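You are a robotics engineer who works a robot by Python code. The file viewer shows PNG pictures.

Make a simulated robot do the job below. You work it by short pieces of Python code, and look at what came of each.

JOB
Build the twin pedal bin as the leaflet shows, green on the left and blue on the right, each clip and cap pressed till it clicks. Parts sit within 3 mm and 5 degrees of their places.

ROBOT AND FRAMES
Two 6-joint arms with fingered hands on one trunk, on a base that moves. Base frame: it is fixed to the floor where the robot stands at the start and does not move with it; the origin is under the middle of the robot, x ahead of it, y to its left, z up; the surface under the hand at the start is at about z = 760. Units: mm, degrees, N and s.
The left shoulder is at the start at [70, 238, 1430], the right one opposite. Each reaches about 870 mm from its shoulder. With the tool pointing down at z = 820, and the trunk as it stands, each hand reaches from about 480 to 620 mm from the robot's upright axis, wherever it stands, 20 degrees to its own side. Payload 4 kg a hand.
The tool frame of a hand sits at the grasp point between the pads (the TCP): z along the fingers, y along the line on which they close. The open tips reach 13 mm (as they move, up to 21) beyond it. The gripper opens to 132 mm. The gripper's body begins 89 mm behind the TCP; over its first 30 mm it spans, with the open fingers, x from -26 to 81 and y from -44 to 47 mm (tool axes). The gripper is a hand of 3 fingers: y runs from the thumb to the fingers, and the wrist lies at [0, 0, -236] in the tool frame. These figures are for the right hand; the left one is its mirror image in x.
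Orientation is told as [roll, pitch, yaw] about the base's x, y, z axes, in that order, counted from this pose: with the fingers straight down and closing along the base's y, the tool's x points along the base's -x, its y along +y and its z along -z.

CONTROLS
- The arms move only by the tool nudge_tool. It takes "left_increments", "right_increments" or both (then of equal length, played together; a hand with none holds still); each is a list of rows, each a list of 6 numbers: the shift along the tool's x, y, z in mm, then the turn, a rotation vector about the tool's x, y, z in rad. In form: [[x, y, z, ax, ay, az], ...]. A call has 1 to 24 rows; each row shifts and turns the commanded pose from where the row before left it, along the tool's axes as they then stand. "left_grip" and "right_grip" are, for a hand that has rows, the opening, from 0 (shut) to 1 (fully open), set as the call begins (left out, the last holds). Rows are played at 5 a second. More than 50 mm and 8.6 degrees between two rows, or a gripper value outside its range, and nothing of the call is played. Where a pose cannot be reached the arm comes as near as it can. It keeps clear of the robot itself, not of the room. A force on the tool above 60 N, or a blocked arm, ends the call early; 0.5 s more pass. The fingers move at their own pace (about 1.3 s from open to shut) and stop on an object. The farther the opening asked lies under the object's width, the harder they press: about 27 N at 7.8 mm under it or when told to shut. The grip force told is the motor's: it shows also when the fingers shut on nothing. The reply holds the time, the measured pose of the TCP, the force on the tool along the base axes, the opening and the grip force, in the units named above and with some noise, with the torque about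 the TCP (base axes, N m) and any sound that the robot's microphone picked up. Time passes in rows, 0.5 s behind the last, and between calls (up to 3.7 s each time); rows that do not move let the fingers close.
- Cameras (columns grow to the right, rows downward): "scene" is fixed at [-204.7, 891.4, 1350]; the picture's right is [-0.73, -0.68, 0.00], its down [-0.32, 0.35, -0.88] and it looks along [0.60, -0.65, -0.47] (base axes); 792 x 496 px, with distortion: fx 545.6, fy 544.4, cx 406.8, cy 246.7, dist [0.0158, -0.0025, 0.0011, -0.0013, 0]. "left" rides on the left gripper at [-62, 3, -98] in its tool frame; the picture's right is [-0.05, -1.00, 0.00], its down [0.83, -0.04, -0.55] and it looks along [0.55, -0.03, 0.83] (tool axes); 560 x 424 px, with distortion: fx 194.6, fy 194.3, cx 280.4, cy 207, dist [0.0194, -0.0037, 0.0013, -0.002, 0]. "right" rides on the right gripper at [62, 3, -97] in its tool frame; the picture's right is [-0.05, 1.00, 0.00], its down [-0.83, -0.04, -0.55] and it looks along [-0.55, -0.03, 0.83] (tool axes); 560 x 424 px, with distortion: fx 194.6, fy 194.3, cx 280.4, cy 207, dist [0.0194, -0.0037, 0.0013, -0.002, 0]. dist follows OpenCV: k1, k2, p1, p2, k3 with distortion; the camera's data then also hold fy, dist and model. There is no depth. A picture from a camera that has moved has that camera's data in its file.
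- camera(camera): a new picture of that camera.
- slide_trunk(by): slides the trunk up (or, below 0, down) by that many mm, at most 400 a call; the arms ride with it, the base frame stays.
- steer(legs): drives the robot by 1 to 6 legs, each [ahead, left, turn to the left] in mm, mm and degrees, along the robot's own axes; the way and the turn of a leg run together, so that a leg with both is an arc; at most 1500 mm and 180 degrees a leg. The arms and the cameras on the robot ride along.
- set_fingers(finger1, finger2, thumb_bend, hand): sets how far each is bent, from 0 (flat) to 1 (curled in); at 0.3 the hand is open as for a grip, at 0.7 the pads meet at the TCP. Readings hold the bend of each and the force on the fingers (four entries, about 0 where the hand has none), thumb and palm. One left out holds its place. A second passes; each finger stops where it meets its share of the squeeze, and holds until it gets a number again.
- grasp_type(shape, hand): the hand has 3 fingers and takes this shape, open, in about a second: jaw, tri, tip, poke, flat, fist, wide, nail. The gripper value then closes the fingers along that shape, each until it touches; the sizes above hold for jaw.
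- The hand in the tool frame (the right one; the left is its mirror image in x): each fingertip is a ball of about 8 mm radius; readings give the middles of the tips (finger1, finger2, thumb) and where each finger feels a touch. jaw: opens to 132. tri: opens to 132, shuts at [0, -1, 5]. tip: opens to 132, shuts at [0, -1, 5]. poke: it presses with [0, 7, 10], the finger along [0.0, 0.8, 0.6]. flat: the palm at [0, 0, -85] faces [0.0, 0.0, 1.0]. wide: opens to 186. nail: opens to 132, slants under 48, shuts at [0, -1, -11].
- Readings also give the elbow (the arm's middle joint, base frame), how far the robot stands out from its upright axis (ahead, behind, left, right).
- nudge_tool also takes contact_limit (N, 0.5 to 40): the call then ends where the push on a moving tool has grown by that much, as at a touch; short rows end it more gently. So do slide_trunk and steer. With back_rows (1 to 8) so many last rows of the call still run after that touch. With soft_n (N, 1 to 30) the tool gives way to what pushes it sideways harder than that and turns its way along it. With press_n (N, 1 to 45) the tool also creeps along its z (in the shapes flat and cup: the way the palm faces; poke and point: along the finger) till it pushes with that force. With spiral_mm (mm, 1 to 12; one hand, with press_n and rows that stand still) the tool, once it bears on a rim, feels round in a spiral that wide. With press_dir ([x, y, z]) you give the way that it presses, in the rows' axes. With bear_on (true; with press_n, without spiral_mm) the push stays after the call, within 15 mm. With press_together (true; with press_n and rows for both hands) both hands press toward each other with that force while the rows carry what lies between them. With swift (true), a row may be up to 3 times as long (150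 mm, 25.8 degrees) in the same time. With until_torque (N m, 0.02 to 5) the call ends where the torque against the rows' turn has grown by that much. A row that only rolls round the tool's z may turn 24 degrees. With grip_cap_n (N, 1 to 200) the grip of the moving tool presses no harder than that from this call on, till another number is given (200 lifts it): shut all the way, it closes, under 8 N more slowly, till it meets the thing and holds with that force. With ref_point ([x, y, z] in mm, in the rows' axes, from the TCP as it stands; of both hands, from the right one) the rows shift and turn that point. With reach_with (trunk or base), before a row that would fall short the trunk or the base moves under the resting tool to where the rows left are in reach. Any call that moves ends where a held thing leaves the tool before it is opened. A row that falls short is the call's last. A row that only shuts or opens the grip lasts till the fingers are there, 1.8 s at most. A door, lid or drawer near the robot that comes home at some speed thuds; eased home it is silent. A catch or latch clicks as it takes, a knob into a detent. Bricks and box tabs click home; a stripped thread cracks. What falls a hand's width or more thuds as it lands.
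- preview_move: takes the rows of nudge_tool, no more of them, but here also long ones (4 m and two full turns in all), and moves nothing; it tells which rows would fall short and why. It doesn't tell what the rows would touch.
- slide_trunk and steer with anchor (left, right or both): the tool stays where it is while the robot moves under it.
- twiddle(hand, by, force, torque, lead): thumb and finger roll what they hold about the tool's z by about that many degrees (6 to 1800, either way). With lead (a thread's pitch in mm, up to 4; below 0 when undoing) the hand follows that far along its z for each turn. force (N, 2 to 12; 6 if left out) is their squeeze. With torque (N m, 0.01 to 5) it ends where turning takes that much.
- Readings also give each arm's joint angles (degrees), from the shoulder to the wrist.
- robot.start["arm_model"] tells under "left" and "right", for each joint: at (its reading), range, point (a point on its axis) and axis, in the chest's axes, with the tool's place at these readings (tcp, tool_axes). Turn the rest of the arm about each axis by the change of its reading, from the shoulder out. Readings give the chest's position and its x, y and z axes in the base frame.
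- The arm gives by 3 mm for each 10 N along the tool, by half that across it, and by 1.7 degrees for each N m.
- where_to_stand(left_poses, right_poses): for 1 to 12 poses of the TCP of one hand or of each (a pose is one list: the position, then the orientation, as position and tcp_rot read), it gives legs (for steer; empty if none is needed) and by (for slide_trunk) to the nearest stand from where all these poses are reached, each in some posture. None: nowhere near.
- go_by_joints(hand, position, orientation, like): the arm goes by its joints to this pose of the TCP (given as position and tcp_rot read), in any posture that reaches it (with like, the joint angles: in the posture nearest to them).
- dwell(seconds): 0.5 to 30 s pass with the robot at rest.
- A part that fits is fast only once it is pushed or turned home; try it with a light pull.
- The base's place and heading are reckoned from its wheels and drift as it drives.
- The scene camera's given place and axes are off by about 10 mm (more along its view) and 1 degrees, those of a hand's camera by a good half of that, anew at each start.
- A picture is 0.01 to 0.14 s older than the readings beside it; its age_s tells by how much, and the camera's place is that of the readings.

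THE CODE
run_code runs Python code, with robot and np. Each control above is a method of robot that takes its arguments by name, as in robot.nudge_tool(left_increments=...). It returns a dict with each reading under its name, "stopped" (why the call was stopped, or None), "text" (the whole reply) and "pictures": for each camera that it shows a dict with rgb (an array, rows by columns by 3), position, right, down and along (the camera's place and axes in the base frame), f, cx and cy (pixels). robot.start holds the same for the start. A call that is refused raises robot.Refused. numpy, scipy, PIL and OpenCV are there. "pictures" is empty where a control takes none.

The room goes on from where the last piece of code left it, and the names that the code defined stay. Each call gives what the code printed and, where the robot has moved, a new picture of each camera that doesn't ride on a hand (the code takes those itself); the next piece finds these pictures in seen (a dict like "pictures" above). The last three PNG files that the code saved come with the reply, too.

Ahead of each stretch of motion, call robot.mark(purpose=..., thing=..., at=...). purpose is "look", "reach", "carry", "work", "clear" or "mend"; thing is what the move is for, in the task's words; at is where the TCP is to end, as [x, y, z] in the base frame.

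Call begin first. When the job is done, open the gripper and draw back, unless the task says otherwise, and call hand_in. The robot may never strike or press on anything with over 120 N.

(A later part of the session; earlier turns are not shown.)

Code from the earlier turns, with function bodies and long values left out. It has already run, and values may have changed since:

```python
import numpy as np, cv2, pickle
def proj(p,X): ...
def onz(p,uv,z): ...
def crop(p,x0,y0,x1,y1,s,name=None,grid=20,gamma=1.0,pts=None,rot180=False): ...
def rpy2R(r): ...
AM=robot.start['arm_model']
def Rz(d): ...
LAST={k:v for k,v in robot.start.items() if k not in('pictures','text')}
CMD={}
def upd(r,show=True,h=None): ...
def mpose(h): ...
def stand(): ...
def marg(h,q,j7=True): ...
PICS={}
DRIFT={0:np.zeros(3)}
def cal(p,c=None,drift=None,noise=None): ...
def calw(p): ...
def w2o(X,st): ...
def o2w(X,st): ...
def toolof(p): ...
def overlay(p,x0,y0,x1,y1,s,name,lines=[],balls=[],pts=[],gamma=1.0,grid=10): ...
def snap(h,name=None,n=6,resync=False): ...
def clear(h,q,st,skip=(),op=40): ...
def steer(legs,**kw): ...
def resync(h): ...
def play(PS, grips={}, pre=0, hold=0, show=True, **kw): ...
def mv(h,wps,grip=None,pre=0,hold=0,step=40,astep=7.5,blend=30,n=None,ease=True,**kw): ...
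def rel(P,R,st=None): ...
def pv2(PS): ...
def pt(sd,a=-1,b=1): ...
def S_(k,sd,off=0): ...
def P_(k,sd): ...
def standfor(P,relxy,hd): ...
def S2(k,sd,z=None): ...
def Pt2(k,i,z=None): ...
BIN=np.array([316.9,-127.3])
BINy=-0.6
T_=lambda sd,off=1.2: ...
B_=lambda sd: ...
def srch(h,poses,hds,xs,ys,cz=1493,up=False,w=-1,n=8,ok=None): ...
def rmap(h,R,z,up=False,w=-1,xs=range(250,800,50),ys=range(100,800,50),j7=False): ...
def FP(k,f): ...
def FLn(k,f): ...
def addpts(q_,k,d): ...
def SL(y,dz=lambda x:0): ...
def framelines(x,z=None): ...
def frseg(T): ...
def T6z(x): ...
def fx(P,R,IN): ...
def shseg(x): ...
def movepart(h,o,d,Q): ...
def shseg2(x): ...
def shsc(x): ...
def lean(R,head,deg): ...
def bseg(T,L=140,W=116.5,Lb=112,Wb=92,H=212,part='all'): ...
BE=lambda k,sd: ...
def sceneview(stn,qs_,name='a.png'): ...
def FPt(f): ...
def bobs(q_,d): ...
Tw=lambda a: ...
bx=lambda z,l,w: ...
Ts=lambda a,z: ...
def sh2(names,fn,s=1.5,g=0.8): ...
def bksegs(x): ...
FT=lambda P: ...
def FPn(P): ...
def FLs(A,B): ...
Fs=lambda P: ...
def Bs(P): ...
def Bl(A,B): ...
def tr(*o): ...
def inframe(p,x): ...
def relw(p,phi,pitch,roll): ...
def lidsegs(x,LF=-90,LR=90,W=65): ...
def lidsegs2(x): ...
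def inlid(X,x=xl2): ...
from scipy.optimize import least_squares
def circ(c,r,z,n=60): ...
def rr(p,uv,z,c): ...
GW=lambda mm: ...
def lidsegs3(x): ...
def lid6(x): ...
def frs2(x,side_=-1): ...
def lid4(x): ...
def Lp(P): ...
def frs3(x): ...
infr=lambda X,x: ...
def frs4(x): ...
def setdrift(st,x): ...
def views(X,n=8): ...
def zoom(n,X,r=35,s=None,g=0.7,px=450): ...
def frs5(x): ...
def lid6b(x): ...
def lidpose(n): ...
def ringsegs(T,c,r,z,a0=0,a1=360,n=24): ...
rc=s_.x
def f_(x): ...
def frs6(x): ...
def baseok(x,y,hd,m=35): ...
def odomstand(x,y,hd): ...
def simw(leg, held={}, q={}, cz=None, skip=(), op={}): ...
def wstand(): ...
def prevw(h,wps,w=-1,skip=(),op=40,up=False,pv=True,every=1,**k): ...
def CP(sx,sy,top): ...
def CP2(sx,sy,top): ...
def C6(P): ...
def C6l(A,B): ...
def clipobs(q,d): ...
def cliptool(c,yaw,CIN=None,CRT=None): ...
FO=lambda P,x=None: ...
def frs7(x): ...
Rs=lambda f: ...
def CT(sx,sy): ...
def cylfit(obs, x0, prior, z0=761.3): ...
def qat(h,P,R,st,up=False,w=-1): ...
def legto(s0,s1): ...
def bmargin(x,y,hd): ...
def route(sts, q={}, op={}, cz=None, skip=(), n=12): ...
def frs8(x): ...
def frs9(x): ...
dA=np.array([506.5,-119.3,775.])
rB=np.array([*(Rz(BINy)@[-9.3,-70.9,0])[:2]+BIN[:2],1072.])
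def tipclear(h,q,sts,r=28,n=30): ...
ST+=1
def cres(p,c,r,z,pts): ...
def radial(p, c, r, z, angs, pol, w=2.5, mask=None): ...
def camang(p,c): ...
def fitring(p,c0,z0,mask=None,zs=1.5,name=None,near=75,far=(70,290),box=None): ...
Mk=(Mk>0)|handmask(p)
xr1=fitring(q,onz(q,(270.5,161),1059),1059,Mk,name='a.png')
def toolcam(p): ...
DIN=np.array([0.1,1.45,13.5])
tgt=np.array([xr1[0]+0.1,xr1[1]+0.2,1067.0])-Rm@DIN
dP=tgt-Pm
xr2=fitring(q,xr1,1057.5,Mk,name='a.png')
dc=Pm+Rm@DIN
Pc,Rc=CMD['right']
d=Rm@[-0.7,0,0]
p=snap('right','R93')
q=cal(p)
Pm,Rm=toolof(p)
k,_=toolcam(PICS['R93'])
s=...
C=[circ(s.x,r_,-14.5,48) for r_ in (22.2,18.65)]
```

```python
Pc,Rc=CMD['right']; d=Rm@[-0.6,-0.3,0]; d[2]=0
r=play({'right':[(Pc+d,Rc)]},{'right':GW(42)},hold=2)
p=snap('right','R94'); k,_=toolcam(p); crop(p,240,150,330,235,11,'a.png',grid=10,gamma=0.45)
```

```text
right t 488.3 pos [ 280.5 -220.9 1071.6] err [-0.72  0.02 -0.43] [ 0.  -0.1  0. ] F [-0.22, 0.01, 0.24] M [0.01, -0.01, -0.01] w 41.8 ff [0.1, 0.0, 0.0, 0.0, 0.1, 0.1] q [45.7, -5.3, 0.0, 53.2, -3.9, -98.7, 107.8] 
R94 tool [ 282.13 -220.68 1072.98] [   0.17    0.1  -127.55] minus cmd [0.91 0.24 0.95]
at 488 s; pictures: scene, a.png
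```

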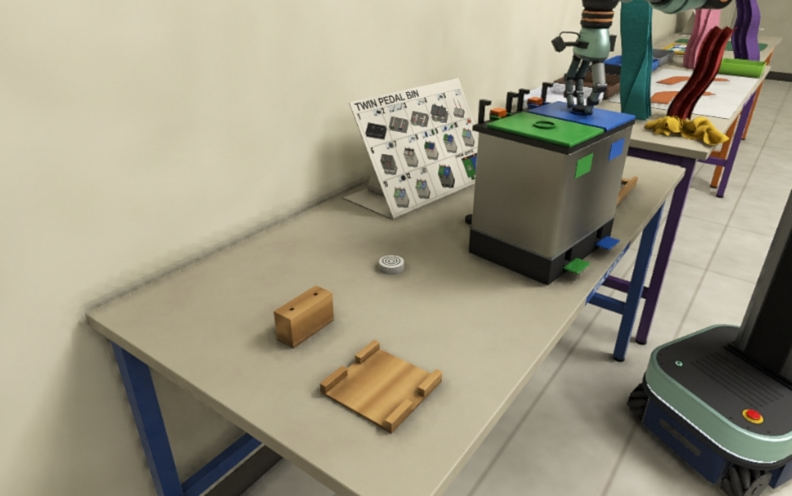

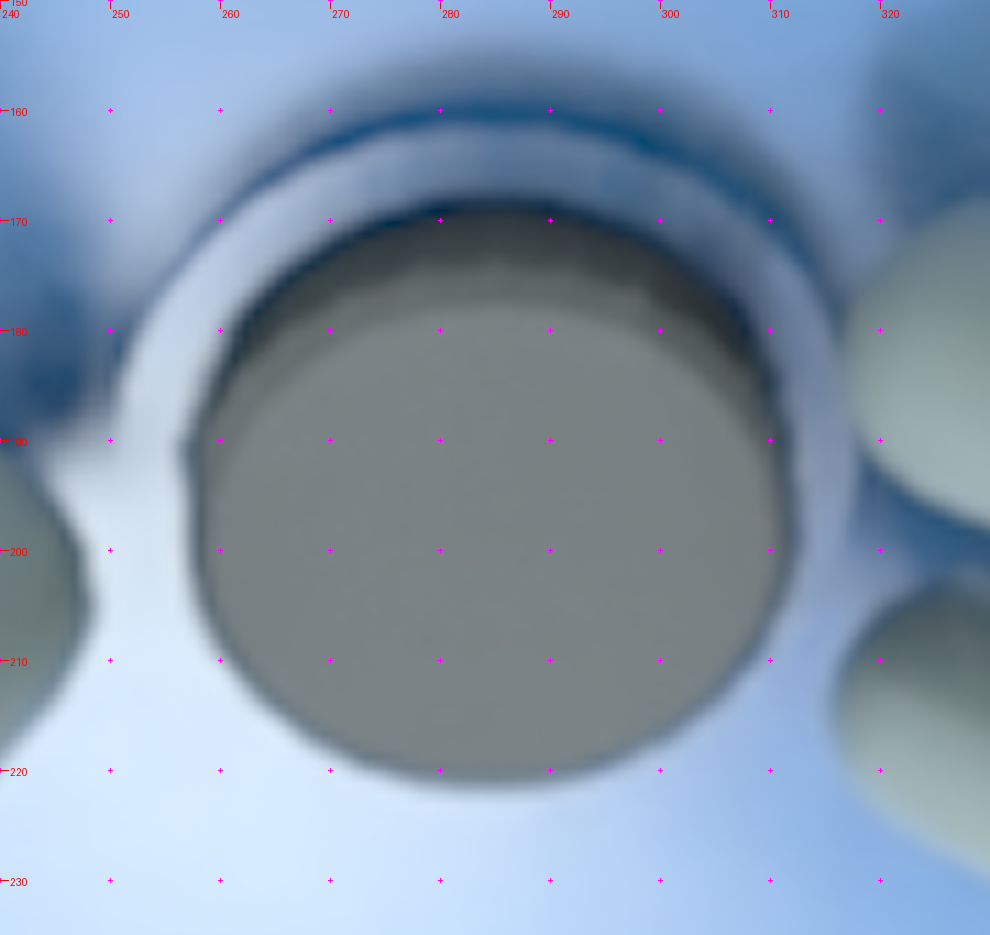

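```python
def disctop(name,z0):
    k,_=toolcam(PICS[name])
    return k
k88,_=toolcam(PICS['R88']); k94,_=toolcam(PICS['R94'])
for nm,k,near,far,lr in (('table',k88,(284.5,181.2),(284,226.0),[(255.7,200),(313.2,201)]),('ring',k94,(284.8,177.5),(284,222.0),[(257.0,196),(312.6,197)])):
    for z in (-1,-3,-5,-6,-7):
        a,b=onz(k,near,z),onz(k,far,z); l_,r_=[onz(k,u,z-1.5) for u in lr]
        print(nm,z,'near',a[0].round(1),'far',b[0].round(1),'mid',((a[0]+b[0])/2).round(1),'len',(b[0]-a[0]).round(1),'width',(r_[1]-l_[1]).round(1),'ymid',((r_[1]+l_[1])/2).round(1))
print(stand(),ST,CMD['right'][0],mpose('right')[0],LAST['time'])
```

```text
table -1 near -15.7 far 16.7 mid 0.5 len 32.4 width 34.9 ymid 1.6
table -3 near -14.8 far 18.3 mid 1.8 len 33.0 width 35.6 ymid 1.6
table -5 near -13.8 far 19.9 mid 3.1 len 33.7 width 36.3 ymid 1.5
table -6 near -13.3 far 20.7 mid 3.7 len 34.0 width 36.7 ymid 1.5
table -7 near -12.8 far 21.5 mid 4.4 len 34.3 width 37.0 ymid 1.5
ring -1 near -18.0 far 13.3 mid -2.3 len 31.3 width 33.3 ymid 1.9
ring -3 near -17.1 far 14.9 mid -1.1 len 32.0 width 34.0 ymid 1.9
ring -5 near -16.1 far 16.5 mid 0.2 len 32.6 width 34.6 ymid 1.9
ring -6 near -15.7 far 17.2 mid 0.8 len 32.9 width 35.0 ymid 1.9
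ring -7 near -15.2 far 18.0 mid 1.4 len 33.2 width 35.3 ymid 1.9
(-145.0, -739.5, 67.3, 1492.1) 20 [ 281.22 -220.92 1072.03] [ 280.5 -220.9 1071.6] 488.3
at 488 s; pictures: none, as the robot has not moved
```

```python
DRIFT[ST][:2]+=rB[:2]-o2w([282.4,-221.3,0],ST)[:2]; print(DRIFT[ST],wstand())
out=[]
for hd in (55,62,70,78,86,94):
  for rx in (420,450,480,510,540):
    for ry in (-160,-200,-240,-280,-320,-360,-400):
      s3=standfor(dA,(rx,ry),hd); bm=bmargin(*s3)[0]
      if bm<45: continue
      for cz in (1492,1430):
        st=s3+(cz,); R=rpy2R([0,0,-165])
        qs=[qat('right',dA+[0,0,z],R,st) for z in (-2,80)]
        m=min(marg('right',q_) for q_ in qs)
        if m>6: out.append((round(m),bm,hd,rx,ry,cz,np.round(s3[:2]).tolist(),min(clear('right',q_,st,('table',),op=46) for q_ in qs),qs[0].round().tolist()))
out.sort(key=lambda t:-(min(t[0],15)/3+min(t[1],70)/8+t[7][0]))
for cz in (1492,1430):
    for o in [o for o in out if o[5]==cz][:10]: print(o)
```

```text
[18.42 25.34  3.55] (np.float64(-87.63510786514348), np.float64(-741.7687904588204), np.float64(70.85), 1492.1)
(16, 53, 86, 420, -360, 1492, [118.0, -513.0], (-14, 'post3', 'fore'), [13.0, 12.0, 0.0, 46.0, 14.0, -60.0, 151.0])
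(11, 233, 55, 450, -360, 1492, [-47.0, -281.0], (-15, 'post2', 'fore'), [22.0, 12.0, 0.0, 33.0, 13.0, -55.0, 118.0])
(18, 242, 55, 420, -400, 1492, [-62.0, -234.0], (-20, 'post2', 'fore'), [15.0, 16.0, 0.0, 40.0, 19.0, -57.0, 115.0])
(16, 71, 78, 450, -320, 1492, [100.0, -493.0], (-21, 'post3', 'fore'), [19.0, 8.0, 0.0, 38.0, 9.0, -58.0, 146.0])
(18, 68, 86, 420, -400, 1492, [78.0, -510.0], (-22, 'post3', 'fore'), [15.0, 16.0, 0.0, 40.0, 19.0, -57.0, 146.0])
(22, 69, 78, 420, -320, 1492, [106.0, -464.0], (-23, 'post3', 'fore'), [11.0, 9.0, 0.0, 49.0, 10.0, -61.0, 147.0])
(18, 222, 62, 420, -400, 1492, [-44.0, -302.0], (-24, 'post3', 'fore'), [15.0, 16.0, 0.0, 40.0, 19.0, -57.0, 122.0])
(19, 59, 70, 450, -240, 1492, [127.0, -460.0], (-23, 'post3', 'fore'), [17.0, 0.0, 0.0, 42.0, 0.0, -59.0, 145.0])
(11, 206, 62, 450, -360, 1492, [-23.0, -348.0], (-24, 'post3', 'fore'), [22.0, 12.0, 0.0, 33.0, 13.0, -55.0, 125.0])
(24, 212, 55, 420, -360, 1492, [-29.0, -257.0], (-26, 'post3', 'fore'), [13.0, 12.0, 0.0, 46.0, 14.0, -60.0, 120.0])
(12, 53, 86, 420, -360, 1430, [118.0, -513.0], (-8, 'post3', 'fore'), [5.0, 15.0, 0.0, 68.0, 16.0, -74.0, 155.0])
(14, 68, 86, 420, -400, 1430, [78.0, -510.0], (-17, 'post3', 'fore'), [6.0, 19.0, 0.0, 64.0, 20.0, -72.0, 152.0])
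(19, 69, 78, 420, -320, 1430, [106.0, -464.0], (-22, 'post3', 'fore'), [4.0, 10.0, 0.0, 70.0, 11.0, -75.0, 149.0])
(20, 71, 78, 450, -320, 1430, [100.0, -493.0], (-24, 'post3', 'fore'), [10.0, 10.0, 0.0, 63.0, 10.0, -74.0, 148.0])
(7, 303, 55, 510, -400, 1430, [-114.0, -308.0], (-23, 'bin', 'fore'), [31.0, 15.0, 0.0, 29.0, 15.0, -62.0, 115.0])
(22, 54, 78, 480, -320, 1430, [94.0, -522.0], (-26, 'post3', 'fore'), [17.0, 9.0, 0.0, 54.0, 9.0, -72.0, 147.0])
(20, 72, 70, 510, -240, 1430, [107.0, -516.0], (-29, 'post3', 'fore'), [24.0, 0.0, 0.0, 46.0, 0.0, -69.0, 145.0])
(20, 107, 78, 420, -360, 1430, [67.0, -455.0], (-29, 'post3', 'fore'), [5.0, 15.0, 0.0, 68.0, 16.0, -74.0, 147.0])
(20, 47, 78, 510, -320, 1430, [87.0, -552.0], (-27, 'post3', 'fore'), [25.0, 8.0, 0.0, 42.0, 8.0, -68.0, 146.0])
(19, 73, 70, 480, -240, 1430, [117.0, -488.0], (-30, 'post3', 'fore'), [16.0, 0.0, 0.0, 57.0, 0.0, -73.0, 145.0])
at 488 s; pictures: none, as the robot has not moved
```

```python
import time as _t
t0=_t.time(); out=[]
for hd in (60,70,80,90,100,110):
  for x in range(20,181,40):
    for y in range(-680,-279,40):
      bm=bmargin(x,y,hd)[0]
      if bm<40: continue
      for cz in (1492,1420,1350,1280,1210):
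        st=(x,y,hd,cz); R=rpy2R([0,0,-165])
        q_=qat('right',dA+[0,0,-2],R,st); m=marg('right',q_,False)
        if m>2: out.append((round(m),bm,hd,x,y,cz,(Rz(-hd)@(dA-[x,y,0]))[:2].round().tolist(),clear('right',q_,st,('table',),op=46),q_.round().tolist()))
out.sort(key=lambda t:-t[7][0]); print(_t.time()-t0,len(out))
for cz in (1492,1420,1350,1280,1210):
    for o in [o for o in out if o[5]==cz][:5]: print(o)
for cz in (1492,1400,1320):
    q_=qat('right',dA,rpy2R([0,0,180]),(124,-531,72,cz)); print(cz,q_,clear('right',q_,(124,-531,72,cz),('table',)) if q_ is not None else None)
```

```text
0.7716031074523926 532
(24, 59, 100, 60, -280, 1492, [81.0, -468.0], (24, 'bin', 'wrist'), [-42.0, 33.0, 0.0, 77.0, 42.0, -38.0, 163.0])
(31, 41, 110, 60, -400, 1492, [111.0, -516.0], (24, 'bin', 'wrist'), [-35.0, 37.0, 0.0, 69.0, 51.0, -39.0, 165.0])
(25, 99, 100, 20, -280, 1492, [74.0, -507.0], (22, 'post2', 'fore'), [-41.0, 36.0, 0.0, 71.0, 51.0, -35.0, 155.0])
(30, 64, 100, 60, -320, 1492, [120.0, -475.0], (22, 'post3', 'fore'), [-36.0, 33.0, 0.0, 75.0, 42.0, -42.0, 163.0])
(26, 76, 110, 20, -360, 1492, [60.0, -539.0], (22, 'post2', 'fore'), [-40.0, 38.0, 0.0, 64.0, 61.0, -33.0, 156.0])
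(23, 76, 90, 60, -280, 1420, [161.0, -446.0], (24, 'bin', 'wrist'), [-43.0, 41.0, 0.0, 96.0, 38.0, -52.0, 170.0])
(23, 109, 100, 20, -360, 1420, [153.0, -521.0], (24, 'bin', 'wrist'), [-43.0, 49.0, 0.0, 86.0, 52.0, -44.0, 170.0])
(16, 104, 100, 20, -320, 1420, [113.0, -514.0], (24, 'bin', 'wrist'), [-50.0, 50.0, 0.0, 88.0, 52.0, -39.0, 173.0])
(9, 99, 100, 20, -280, 1420, [74.0, -507.0], (24, 'bin', 'wrist'), [-57.0, 50.0, 0.0, 90.0, 50.0, -34.0, 175.0])
(30, 74, 100, 60, -400, 1420, [199.0, -488.0], (24, 'bin', 'wrist'), [-36.0, 44.0, 0.0, 88.0, 45.0, -53.0, 173.0])
(29, 49, 80, 100, -280, 1350, [229.0, -372.0], (24, 'bin', 'wrist'), [-37.0, 37.0, 0.0, 113.0, 30.0, -73.0, 169.0])
(28, 127, 90, 20, -360, 1350, [241.0, -486.0], (24, 'bin', 'wrist'), [-38.0, 57.0, 0.0, 100.0, 51.0, -58.0, 175.0])
(17, 121, 90, 20, -320, 1350, [201.0, -486.0], (24, 'bin', 'wrist'), [-49.0, 63.0, 0.0, 103.0, 52.0, -48.0, -179.0])
(6, 116, 90, 20, -280, 1350, [161.0, -486.0], (24, 'bin', 'wrist'), [-60.0, 70.0, 0.0, 106.0, 50.0, -38.0, -171.0])
(38, 92, 90, 60, -400, 1350, [281.0, -446.0], (24, 'bin', 'wrist'), [-28.0, 45.0, 0.0, 101.0, 42.0, -70.0, 173.0])
(29, 134, 80, 20, -320, 1280, [282.0, -444.0], (24, 'bin', 'wrist'), [-37.0, 66.0, 0.0, 113.0, 54.0, -65.0, 178.0])
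(31, 99, 80, 60, -360, 1280, [315.0, -398.0], (24, 'bin', 'wrist'), [-23.0, 46.0, 0.0, 113.0, 42.0, -84.0, 172.0])
(26, 94, 80, 60, -320, 1280, [275.0, -405.0], (24, 'bin', 'wrist'), [-34.0, 57.0, 0.0, 118.0, 46.0, -74.0, 179.0])
(17, 89, 80, 60, -280, 1280, [236.0, -412.0], (24, 'bin', 'wrist'), [-49.0, 74.0, 0.0, 122.0, 49.0, -57.0, -168.0])
(25, 59, 80, 100, -360, 1280, [308.0, -359.0], (24, 'bin', 'wrist'), [-22.0, 37.0, 0.0, 118.0, 34.0, -90.0, 171.0])
(22, 143, 70, 20, -280, 1210, [317.0, -402.0], (24, 'bin', 'wrist'), [-27.0, 68.0, 0.0, 122.0, 57.0, -78.0, 175.0])
(16, 103, 70, 60, -280, 1210, [304.0, -365.0], (24, 'bin', 'wrist'), [-25.0, 57.0, 0.0, 128.0, 49.0, -88.0, 176.0])
(12, 63, 70, 100, -280, 1210, [290.0, -327.0], (24, 'bin', 'wrist'), [-24.0, 43.0, 0.0, 132.0, 39.0, -99.0, 173.0])
(27, 144, 80, 20, -400, 1210, [361.0, -430.0], (24, 'bin', 'wrist'), [-15.0, 58.0, 0.0, 112.0, 55.0, -88.0, 174.0])
(26, 139, 80, 20, -360, 1210, [322.0, -437.0], (24, 'bin', 'wrist'), [-37.0, 87.0, 0.0, 118.0, 69.0, -59.0, -172.0])
1492 None None
1400 [ 20.14  -0.2    0.    56.87  -0.13 -77.17 162.1 ] (-25, 'bin', 'fore')
1320 [ 17.07  -0.24   0.    75.97  -0.16 -93.21 162.06] (-28, 'bin', 'fore')
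at 488 s; pictures: none, as the robot has not moved
```

```python
t0=_t.time(); out=[]
Rw=rpy2R([0,0,-150])
for hd in (85,90,95,100,105,110):
  for x in range(-20,101,20):
    for y in range(-480,-239,30):
      bm=bmargin(x,y,hd)[0]
      if bm<50: continue
      for cz in (1492,):
        st=(x,y,hd,cz)
        q_=qat('right',dA+[0,0,-2],Rw,st); m=marg('right',q_,False)
        if m<8: continue
        c0=clear('right',q_,st,('table','bin'),op=46)
        if c0[0]<12: continue
        for dy in (0,80,160,240):
          for dx in (0,40):
            mm,cc_=m,c0; q7=[q_[6]]
            for f in (0.2,0.4,0.6,0.8,1):
                P=dA+[dx*f,dy*f*f,358*f]; qq=qat('right',P,Rw,st); mm=min(mm,marg('right',qq,False))
                if mm<3: break
                cc_=min(cc_,clear('right',qq,st,('table','bin'),op=46)); q7.append(qq[6])
            if mm>=3: out.append((round(mm),bm,hd,x,y,dx,dy,cc_,np.round(q7).tolist(),qq.round().tolist()))
out.sort(key=lambda t:-(min(t[0],12)+t[7][0])); print(_t.time()-t0,len(out))
for o in out[:25]: print(o)
print(AM['right']['range'])
```

```text
1.1224770545959473 0
[[-66.0, 170.0], [-23.0, 147.0], [0.0, 0.0], [2.0, 144.0], [-164.0, 164.0], [-115.0, 115.0], [-172.0, 172.0]]
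at 488 s; pictures: none, as the robot has not moved
```

```python
def cmap(st,xw,R,ys=range(-420,241,60),zs=(1140,1080,1020,960,900,840,775),skip=('table',)):
    print('stand',st,'x',xw); print('      '+''.join('%14d'%y for y in ys))
    for z in zs:
        s=''
        for y in ys:
            q_=qat('right',[xw,y,z],R,st); m=marg('right',q_,False)
            s+='%14s'%('-' if m<0 else '%d/%d/%d'%(m,clear('right',q_,st,skip,op=46)[0],q_[6]))
        print('%5d '%z+s)
cmap((60,-320,100,1492),510,Rw)
cmap((60,-360,100,1420),510,Rw)
cmap((60,-400,90,1350),510,Rw)
```

```text
stand (60, -320, 100, 1492) x 510
                -420          -360          -300          -240          -180          -120           -60             0            60           120           180           240
 1140              -             -             -             -             -             -             -             -             -             -    23/171/166     9/157/153
 1080              -             -             -             -             -             -             -             -             -             -    24/151/161    16/130/150
 1020              -             -             -             -             -             -             -             -             -    40/101/166    27/137/155    23/107/146
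  960              -             -             -             -             -             -             -             -     35/56/168     38/96/158     32/96/149     31/92/141
  900              -             -             -             -             -     2/39/-175     15/39/173     29/37/165     43/54/157     42/65/150     39/57/143     18/81/135
  840              -             -             -      1/28/166      8/31/165     16/27/162     27/30/158     38/26/153     51/36/148     39/21/142     20/30/135             -
  775        5/57/94      6/54/127      9/34/140     14/29/146     21/28/148     29/26/147     38/14/145      41/2/142      30/1/137    11/-15/130             -             -
stand (60, -360, 100, 1420) x 510
                -420          -360          -300          -240          -180          -120           -60             0            60           120           180           240
 1140              -             -             -             -             -             -             -             -             -             -     4/140/160             -
 1080              -             -             -             -             -             -             -             -             -             -    11/115/158      6/79/146
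 1020              -             -             -             -             -             -             -             -             -    31/101/166     16/83/155     14/59/144
  960              -             -             -             -             -             -             -             -     34/56/173     30/96/160     22/51/150     23/44/141
  900              -             -             -             -             -             -             -     24/37/175     42/54/163     33/53/154     29/23/145     22/42/136
  840              -             -             -             -             -     6/27/-176     21/30/171     37/26/162     43/35/154     38/13/147      30/0/139             -
  775              -             -             -      4/29/168     12/28/165     22/27/161     33/27/156     46/16/151     45/-2/145    30/-15/139             -             -
stand (60, -400, 90, 1350) x 510
                -420          -360          -300          -240          -180          -120           -60             0            60           120           180           240
 1140              -             -             -             -             -             -             -     10/86/175             -             -             -             -
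 1080              -             -             -             -             -             -             -     18/62/174             -             -             -      5/72/133
 1020              -             -             -             -             -             -             -     18/49/170      1/36/157             -      2/-9/139     13/55/133
  960              -             -             -             -             -             -             -     18/41/165      7/11/154     6/-22/145    10/-24/138      9/52/132
  900              -             -             -             -             -             -     31/39/170     21/37/158    14/-15/149    14/-33/142    20/-32/136             -
  840              -             -             -             -             -     28/27/172     34/30/160     25/18/152    22/-38/145    24/-45/139    18/-30/133             -
  775              -             -             -      8/29/176     23/28/166     37/27/158     37/17/151    33/-15/145    32/-62/140    27/-63/135             -             -
at 488 s; pictures: none, as the robot has not moved
```

```python
def diag(st,Rw):
    top=Rz(st[2])@[425,-515,0]+[st[0],st[1],1135]
    return [top,np.array([top[0]*0.6+0.4*515,top[1]-85,1010]),np.array([514,dA[1]+135,915]),np.array([508,dA[1]+30,830]),dA+[0,0,28],dA+[0,0,-2]]
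out=[]
for hd in (92,96,100,104,108):
  for x in range(0,81,20):
    for y in range(-420,-259,20):
      bm=bmargin(x,y,hd)[0]
      if bm<60: continue
      st=(x,y,hd,1492); Rw=rpy2R([0,0,-142]); W_=diag(st,Rw); mm=99; cc_=(999,); q7=0
      for a,b in zip(W_[:-1],W_[1:]):
        for f in (0,0.5,1):
            qq=qat('right',a+(b-a)*f,Rw,st); mm=min(mm,marg('right',qq,False))
            if mm<3: break
            cc_=min(cc_,clear('right',qq,st,('table','bin'),op=46)); q7=max(q7,qq[6]%360)
        if mm<3: break
      if mm>=3: out.append((round(mm),bm,hd,x,y,cc_,round(q7),clear('right',qq,st,('table',),op=46),W_[0].round().tolist()))
out.sort(key=lambda t:-(min(t[0],15)+min(t[5][0],27)+min(t[1],80)/10))
for o in out[:14]: print(o)
```

```text
(17, 79, 100, 40, -280, (24, 'post1', 'wrist'), 164, (24, 'bin', 'wrist'), [473.0, 228.0, 1135.0])
(18, 73, 104, 40, -340, (24, 'post1', 'wrist'), 165, (24, 'post3', 'fore'), [437.0, 197.0, 1135.0])
(18, 81, 100, 40, -300, (23, 'post3', 'fore'), 162, (23, 'post3', 'fore'), [473.0, 208.0, 1135.0])
(18, 90, 104, 20, -320, (23, 'post2', 'fore'), 164, (23, 'post2', 'fore'), [417.0, 217.0, 1135.0])
(18, 70, 104, 40, -320, (24, 'post1', 'wrist'), 165, (24, 'bin', 'wrist'), [437.0, 217.0, 1135.0])
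(18, 67, 96, 60, -260, (24, 'post1', 'wrist'), 161, (24, 'bin', 'wrist'), [528.0, 217.0, 1135.0])
(18, 62, 108, 40, -360, (24, 'post1', 'wrist'), 169, (24, 'bin', 'wrist'), [398.0, 203.0, 1135.0])
(18, 61, 100, 60, -300, (24, 'post1', 'wrist'), 163, (24, 'bin', 'wrist'), [493.0, 208.0, 1135.0])
(18, 87, 96, 40, -260, (22, 'post3', 'fore'), 160, (22, 'post3', 'fore'), [508.0, 217.0, 1135.0])
(17, 99, 100, 20, -280, (22, 'post2', 'fore'), 162, (22, 'post2', 'fore'), [453.0, 228.0, 1135.0])
(18, 82, 108, 20, -360, (22, 'post2', 'fore'), 168, (22, 'post2', 'fore'), [378.0, 203.0, 1135.0])
(18, 65, 108, 40, -380, (23, 'post3', 'fore'), 169, (23, 'post3', 'fore'), [398.0, 183.0, 1135.0])
(18, 101, 100, 20, -300, (21, 'post3', 'fore'), 161, (21, 'post3', 'fore'), [453.0, 208.0, 1135.0])
(18, 93, 104, 20, -340, (21, 'post3', 'fore'), 164, (21, 'post3', 'fore'), [417.0, 197.0, 1135.0])
at 488 s; pictures: none, as the robot has not moved
```

```python
Pc,Rc=CMD['right']
Wu=[(Pc+[0,0,32],Rc),rel([640,-235,1133],rpy2R([0,0,-199])),rel([610,-390,1137],rpy2R([0,0,-212])),rel([535,-485,1137],rpy2R([0,0,-224])),rel([425,-515,1136],rpy2R([0,0,-235]))]
prevw('right',Wu,op=46,every=1,skip=('bin',),step=38)
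qR=qat('right',*Wu[-1],stand()); stF=(45,-295,100)
l,b=route([stF],q={'right':qR},op={'right':46},n=30); print(np.round(l),b,tipclear('right',qR,[stF]))
```

```text
[ 281. -221. 1090.] [  48.   -5.    0.   52.   -3. -100.  108.] 15 (52, 'post3', 'knuckle')
[ 300. -231. 1118.] [  48.   -3.    0.   56.   -2. -105.  108.] 10 (52, 'post3', 'dist')
[ 329. -247. 1132.] [  48.    1.    0.   60.    1. -108.  109.] 7 (47, 'post3', 'dist')
[ 359. -267. 1134.] [  47.    5.    0.   62.    4. -109.  110.] 6 (48, 'post3', 'dist')
[ 389. -286. 1135.] [  46.    9.    0.   63.    7. -109.  112.] 6 (52, 'post3', 'dist')
[ 419. -306. 1136.] [  45.   14.    0.   63.   10. -109.  113.] 6 (50, 'post3', 'dist')
[ 447. -329. 1137.] [  44.   18.    0.   64.   14. -109.  114.] 6 (57, 'post3', 'dist')
[ 467. -358. 1137.] [  41.   23.    0.   68.   18. -110.  117.] 5 (78, 'post3', 'dist')
[ 485. -390. 1137.] [  38.   28.    0.   71.   23. -111.  120.] 4 (105, 'post3', 'dist')
[ 501. -422. 1137.] [  34.   33.    0.   75.   29. -111.  124.] 4 (134, 'post3', 'knuckle')
[ 506. -457. 1137.] [  27.   39.    0.   81.   37. -110.  130.] 5 (160, 'post3', 'knuckle')
[ 501. -493. 1136.] [  19.   46.    0.   88.   46. -108.  138.] 7 (185, 'post3', 'knuckle')
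[ 496. -528. 1136.] [  10.   56.    0.   94.   57. -102.  147.] 13 (174, 'next', 'elbow')
[ 494. -546. 1136.] [  4.  62.   0.  97.  63. -97. 151.] 18 (148, 'next', 'elbow')
14 every row is in reach
right fingertips at the last pose, as now bent (base frame): [[510.0, -571.0, 
[[461. -98.  29.]] {'base': (76, 'col'), 'left': (540, 'bin', 'upper'), 'right': (97, 'post0', 'dist')} ((83, 'post0'), [[538.0, -509.0, 1136.0], [556.0, -359.0, 1136.0], [558.0, -207.0, 1136.0], [545.0, -57.0, 1136.0], [515.0, 92.0, 1136.0]])
at 488 s; pictures: scene
```

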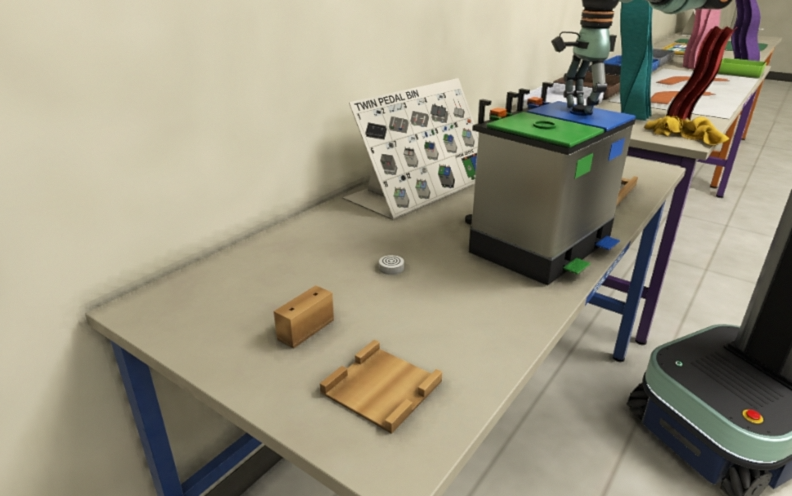

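```python
robot.mark(purpose='clear',thing='first filter disc',at=[float(v) for v in Wu[-1][0]])
r=mv('right',Wu,grip=GW(47),step=36)
p=snap('right','R95'); crop(p,0,0,560,424,2,'a.png')
l,b=route([stF],n=30); print(np.round(l),b)
```

```text
right t 492.2 pos [ 492.8 -548.7 1137.7] err [-1.32 -2.54  1.7 ] [0.1 0.1 0.3] F [0.1, 0.3, -0.6] M [0.04, 0.03, -0.01] w 47.1 ff [0.1, 0.0, 0.0, 0.1, 0.0, 0.1] q [0.8, 66.0, 0.0, 99.2, 66.5, -94.4, 153.1] 
R95 tool [ 493.   -548.26 1138.18] [  -0.22   -0.25 -167.58] minus cmd [-1.12 -2.09  2.18]
[[461. -98.  29.]] {'base': (76, 'col'), 'left': (540, 'bin', 'upper'), 'right': (96, 'post0', 'dist')}
at 492 s; pictures: scene, a.png
```

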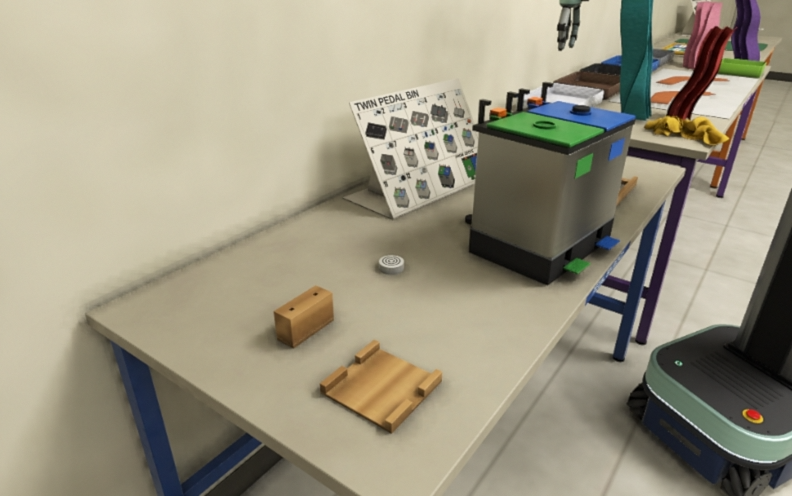

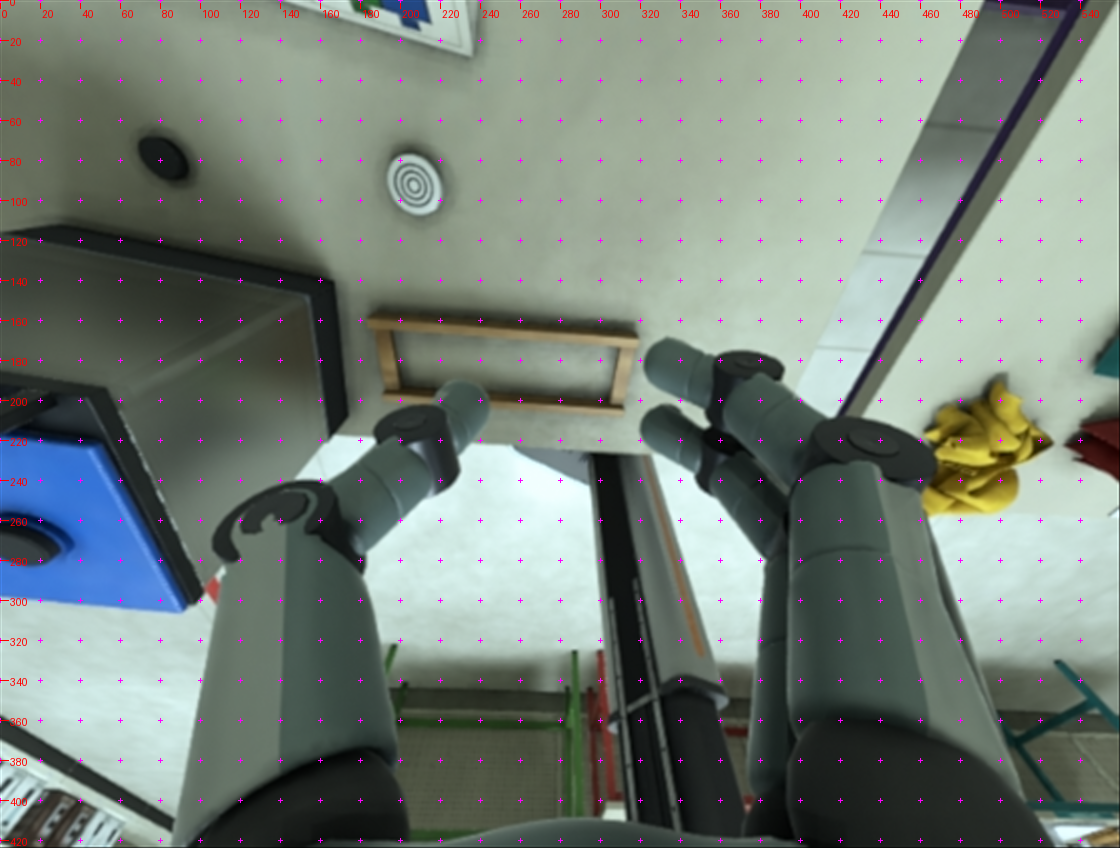

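```python
robot.mark(purpose='reach',thing='second filter disc',at=[float(v) for v in w2o([478,213,1136],ST)])
r=steer(l); ST+=1; DRIFT[ST]=DRIFT[ST-1].copy(); print(r['stopped'],stand(),wstand())
r=upd(robot.dwell(seconds=0.8),False)
p=snap('right','R96'); crop(p,0,0,560,424,2,'a.png')
```

```text
time: 495.8 | left_position: [-524.9, 86.9, 1127.0] | left_tcp_rot: [0.5, -2.5, -141.8] | left_force: [0.4, -0.2, 0.2] | left_moment: [-0.01, 0.0, -0.03] | left_gripper_width: 71.4 | left_grasp_force: 0.0 | left_finger forces: [0.0, 0.0, 0.0, 0.1, 0.1, 0.1] | left_fingertips: [[-11.8, 43.6, 5.5], [11.3, 43.9, 6.2], [0.0, -45.3, 2.8]] | left_joint angles: [10.1, 53.3, 0.0, 95.7, 52.6, -105.1, -143.9] | right_position: [481.8, 179.1, 1137.9] | right_tcp_rot: [0.0, -0.2, -138.2] | right_force: [-0.2, 0.2, 0.5] | right_moment: [-0.01, -0.01, 0.02] | right_gripper_width: 47.1 | right_grasp_force: 0.1 | right_finger forces: [0.1, 0.0, 0.1, 0.0, 0.1, 0.0] | right_fingertips: [[12.6, 30.6, 5.2], [-11.8, 31.6, 4.9], [0.0, -32.9, 3.9]] | right_joint angles: [0.7, 66.0, 0.0, 99.2, 66.6, -94.3, 153.1] | robot x, y, heading: [21.3, -296.8, 96.3] | chest position: [19.6, -292.2, 1492.2] | stops so far: 1
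   left meas-cmd [-3.62 -0.31 -2.32] [-0.78 -0.33  0.32]
   right meas-cmd [-4.8  -2.96  1.9 ] [-0.13  0.15  0.5 ]
None (21.3, -296.8, 96.3, 1492.2) (np.float64(50.93400013179331), np.float64(-289.6210465642685), np.float64(99.85), 1492.2)
R96 tool [ 481.73  178.32 1137.76] [  -0.1    -0.23 -138.36] minus cmd [-4.88 -3.74  1.76]
at 497 s; pictures: scene, a.png
```

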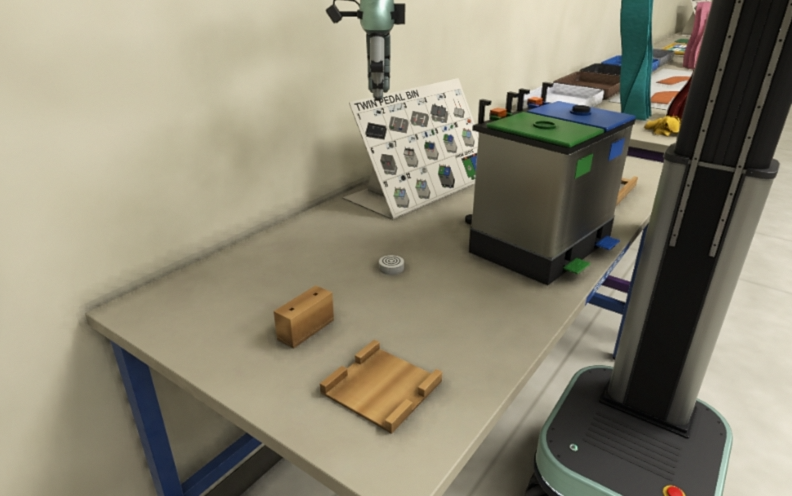

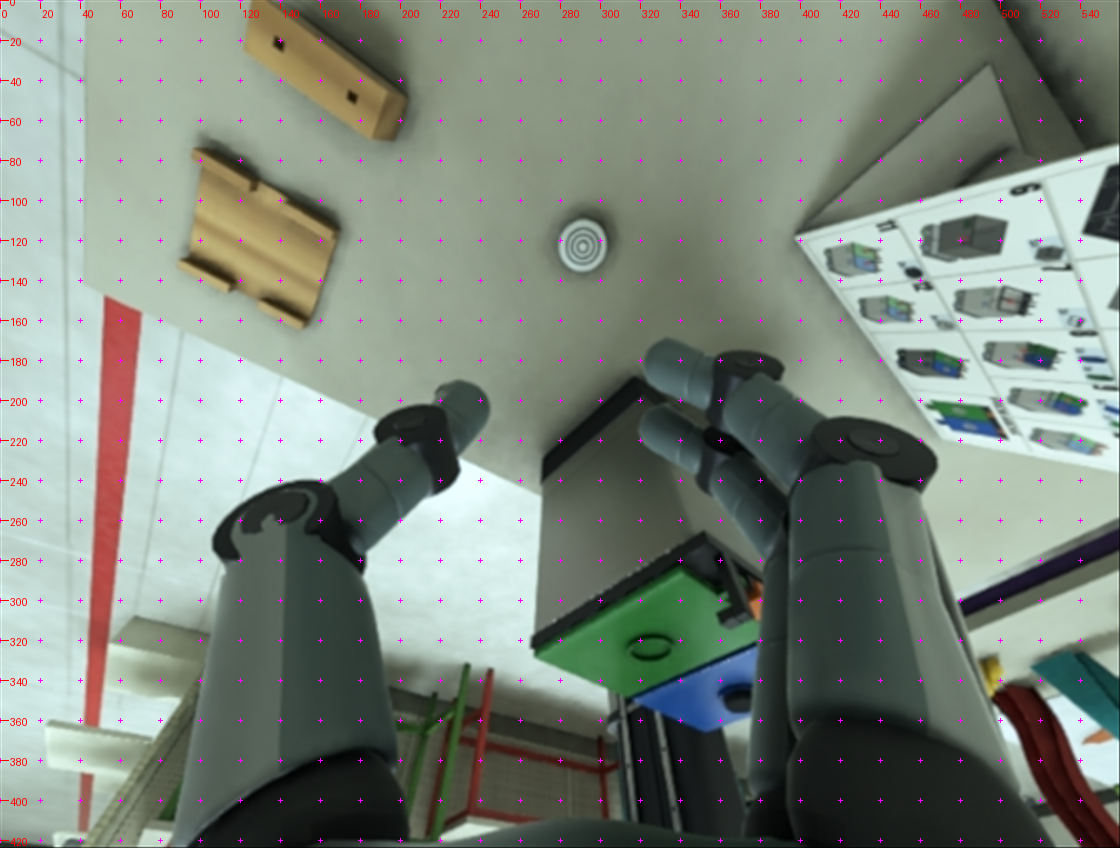

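```python
p=PICS['R96']; q=cal(p)
def frsA(x):
    T=lambda P:Rz(x[2])@np.array(P,float)+[x[0],x[1],x[3]]
    S=[([-95,140,0],[105,140,0]),([109.8,137,0],[109.8,100,0]),([-100,135,0],[-100,20,0])]
    return [(T(a),T(b)) for a,b in S]+ringsegs(T,rc,22.2,12,0,360,12)
b0=w2o([BIN[0],BIN[1],0],ST); x0=np.array([b0[0],b0[1],BINy-DRIFT[ST][2],1046.5])
overlay(q,250,250,390,375,7,'a.png',lines=[s_[:2] for s_ in frsA(x0)],gamma=0.6,grid=10)
print(x0,'capA',o2w(onz(q,(291.3,122.7),777.5),ST),'ring',o2w(onz(q,(325.2,323.3),1057),ST))
```

```text
[ 296.81 -151.26   -4.15 1046.5 ] capA [482.01 183.52 777.5 ] ring [ 305.75  -54.62 1057.  ]
at 497 s; pictures: a.png
```

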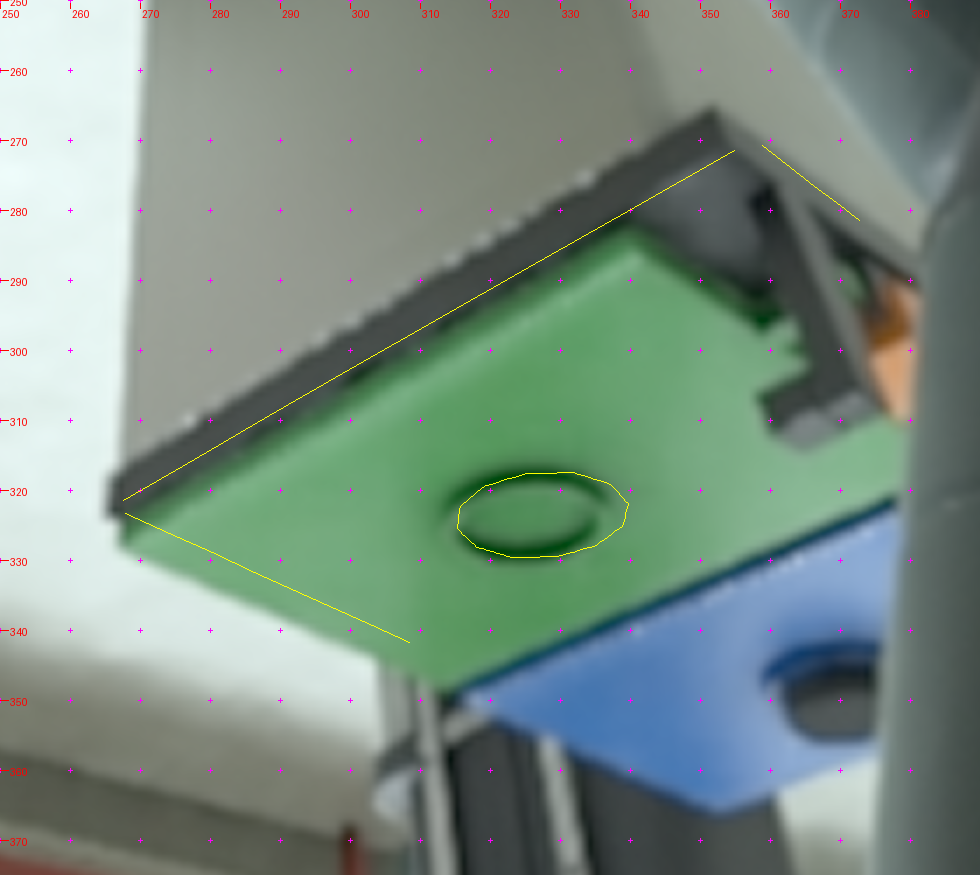

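```python
ro=onz(q,(325.2,323.3),1057); yw=-3.7; c_=ro-Rz(yw)@[-8.4,71,0]; setdrift(ST,[c_[0],c_[1],yw]); print(wstand(),o2w(onz(q,(291.3,122.7),777.5),ST))
resync('right'); Pc,Rc=CMD['right']; print(o2w(Pc,ST))
Ww=[np.array([497,120,1015.]),np.array([514,16,918.]),np.array([511,-85,835.]),dA+[1,0,28]]
Wo=[(w2o(P,ST),Rc) for P in Ww]
prevw('right',Wo,op=47,skip=('table',),step=36)
```

```text
[21.56 23.49  3.1 ]
(np.float64(52.591064341355434), np.float64(-289.21114222872296), np.float64(99.39999999999999), 1492.1) [487.37 180.53 777.5 ]
[ 485.89  210.06 1137.98]
[ 482.  168. 1124.] [ -2.  66.   0.  99.  66. -92. 153.] 19 (181, 'post0', 'dist')
[ 483.  148. 1097.] [-10.  69.   0. 101.  68. -84. 155.] 17 (154, 'bin', 'dist')
[ 484.  128. 1070.] [-18.  72.   0. 102.  69. -77. 156.] 16 (132, 'bin', 'dist')
[ 486.  108. 1043.] [-24.  73.   0. 102.  68. -71. 157.] 15 (114, 'bin', 'dist')
[ 487.   87. 1016.] [-29.  72.   0. 102.  67. -66. 157.] 15 (102, 'bin', 'dist')
[490.  63. 992.] [-34.  72.   0. 102.  65. -61. 158.] 14 (81, 'bin', 'hand')
[493.  39. 969.] [-38.  70.   0. 102.  63. -57. 158.] 14 (60, 'bin', 'hand')
[495.  14. 947.] [-41.  67.   0. 101.  60. -54. 157.] 15 (48, 'bin', 'hand')
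[497. -11. 924.] [-43.  63.   0.  99.  57. -52. 155.] 17 (44, 'bin', 'hand')
[497. -37. 902.] [-45.  59.   0.  98.  54. -50. 153.] 19 (38, 'bin', 'knuckle')
[495. -63. 880.] [-46.  54.   0.  96.  50. -48. 151.] 20 (30, 'bin', 'knuckle')
[493. -89. 859.] [-46.  50.   0.  93.  48. -46. 148.] 20 (29, 'bin', 'knuckle')
[ 490. -115.  837.] [-46.  45.   0.  90.  46. -44. 144.] 20 (28, 'bin', 'knuckle')
[ 487. -139.  815.] [-46.  41.   0.  86.  44. -41. 140.] 20 (26, 'bin', 'knuckle')
[ 485. -152.  803.] [-46.  38.   0.  84.  43. -40. 138.] 20 (25, 'bin', 'knuckle')
15 every row is in reach
right fingertips at the last pose, as now bent (base frame): [[514.0, -165.0,
at 497 s; pictures: scene
```

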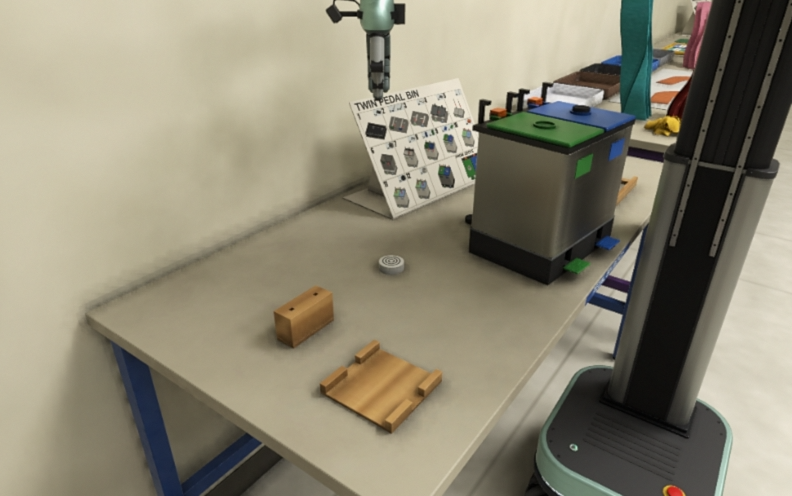

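```python
robot.mark(purpose='reach',thing='second filter disc',at=[float(v) for v in w2o(dA,ST)])
r=mv('right',Wo[:2],step=38)
p=snap('right','R97'); crop(p,0,0,560,424,2,'a.png')
```

```text
right t 499.0 pos [500.3 -16.  918.5] err [1.76 0.99 0.5 ] [-0.  -0.   0.1] F [-0.1, 0.8, -0.3] M [0.0, 0.01, -0.05] w 47.1 ff [0.0, 0.0, 0.0, 0.1, 0.1, 0.0] q [-44.7, 64.0, 0.0, 99.0, 57.1, -49.6, 155.0] 
R97 tool [500.42 -14.13 918.64] [  -0.17   -0.21 -138.29] minus cmd [1.88 2.86 0.64]
at 499 s; pictures: scene, a.png
```

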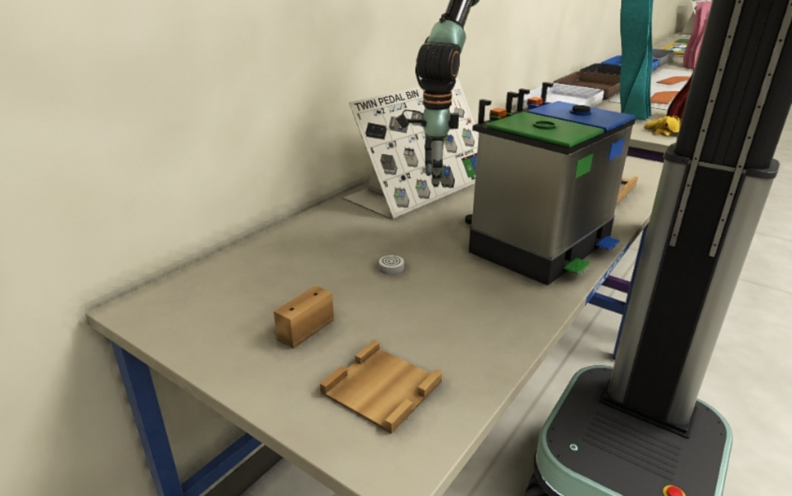

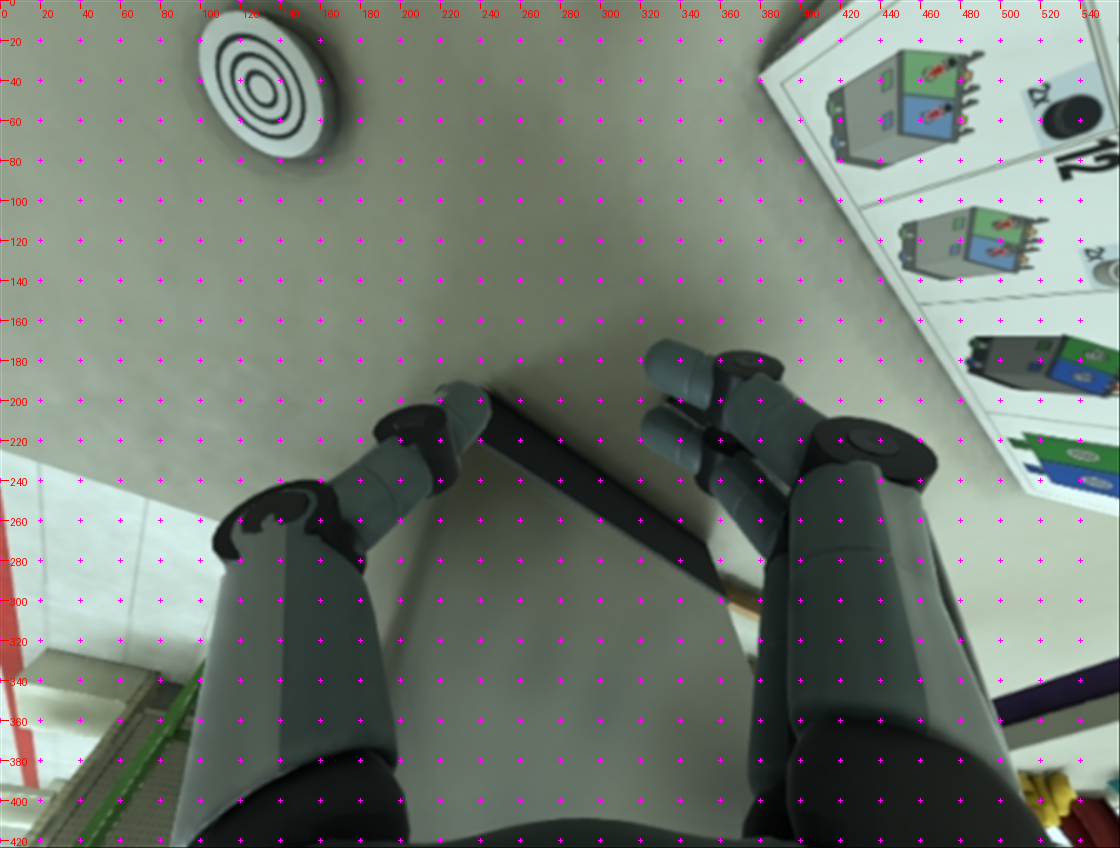

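```python
p=PICS['R97']; qw=calw(p)
print('rear edge',[onz(qw,uv,761.3).round(1) for uv in [(246,195),(300,233),(353,271.5)]],'capA',onz(qw,(130.7,44.5),777.5),'leaf corner',onz(qw,(379,38),763))
print('disc at',proj(qw,np.array([[506.5,-119.3,772.]])))
overlay(qw,310,170,390,250,11,'a.png',lines=[(a,b) for a,b in zip(circ([506.5,-119.3],17.5,772,24)[:-1],circ([506.5,-119.3],17.5,772,24)[1:])],gamma=0.5)
q8=calw(PICS['L80']); print('L80 disc',onz(q8,(337,54),772)); q5=calw(PICS['R95']); print('R95 disc',onz(q5,(80.5,78.5),772),'rear edge',onz(q5,(33,112),761.3),onz(q5,(166,140),761.3))
prevw('right',Wo[2:],op=47,skip=('table',),step=30)
```

```text
rear edge [array([417.2,   2.7, 761.3]), array([ 417.9, -112.2,  761.3]), array([ 416.8, -264.2,  761.3])] capA [487.39 183.26 777.5 ] leaf corner [650.98  11.23 763.  ]
disc at [[345.42 207.13]]
L80 disc [ 505.13 -119.48  772.  ]
R95 disc [ 505.46 -114.78  772.  ] rear edge [412.28  12.97 761.3 ] [ 415.55 -259.05  761.3 ]
[498. -28. 909.] [-44.  61.   0.  98.  55. -51. 154.] 18 (43, 'bin', 'knuckle')
[496. -51. 890.] [-45.  57.   0.  97.  52. -49. 152.] 20 (32, 'bin', 'knuckle')
[494. -74. 871.] [-46.  52.   0.  95.  49. -47. 150.] 20 (29, 'bin', 'knuckle')
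[492. -97. 852.] [-46.  48.   0.  92.  47. -45. 147.] 20 (29, 'bin', 'knuckle')
[ 489. -119.  833.] [-46.  44.   0.  89.  45. -43. 144.] 20 (28, 'bin', 'knuckle')
[ 486. -141.  813.] [-46.  40.   0.  86.  44. -41. 140.] 20 (26, 'bin', 'knuckle')
[ 485. -152.  803.] [-46.  38.   0.  84.  43. -40. 138.] 20 (25, 'bin', 'knuckle')
7 every row is in reach
right fingertips at the last pose, as now bent (base frame): [[514.0, -165.0,
at 499 s; pictures: scene, a.png
```

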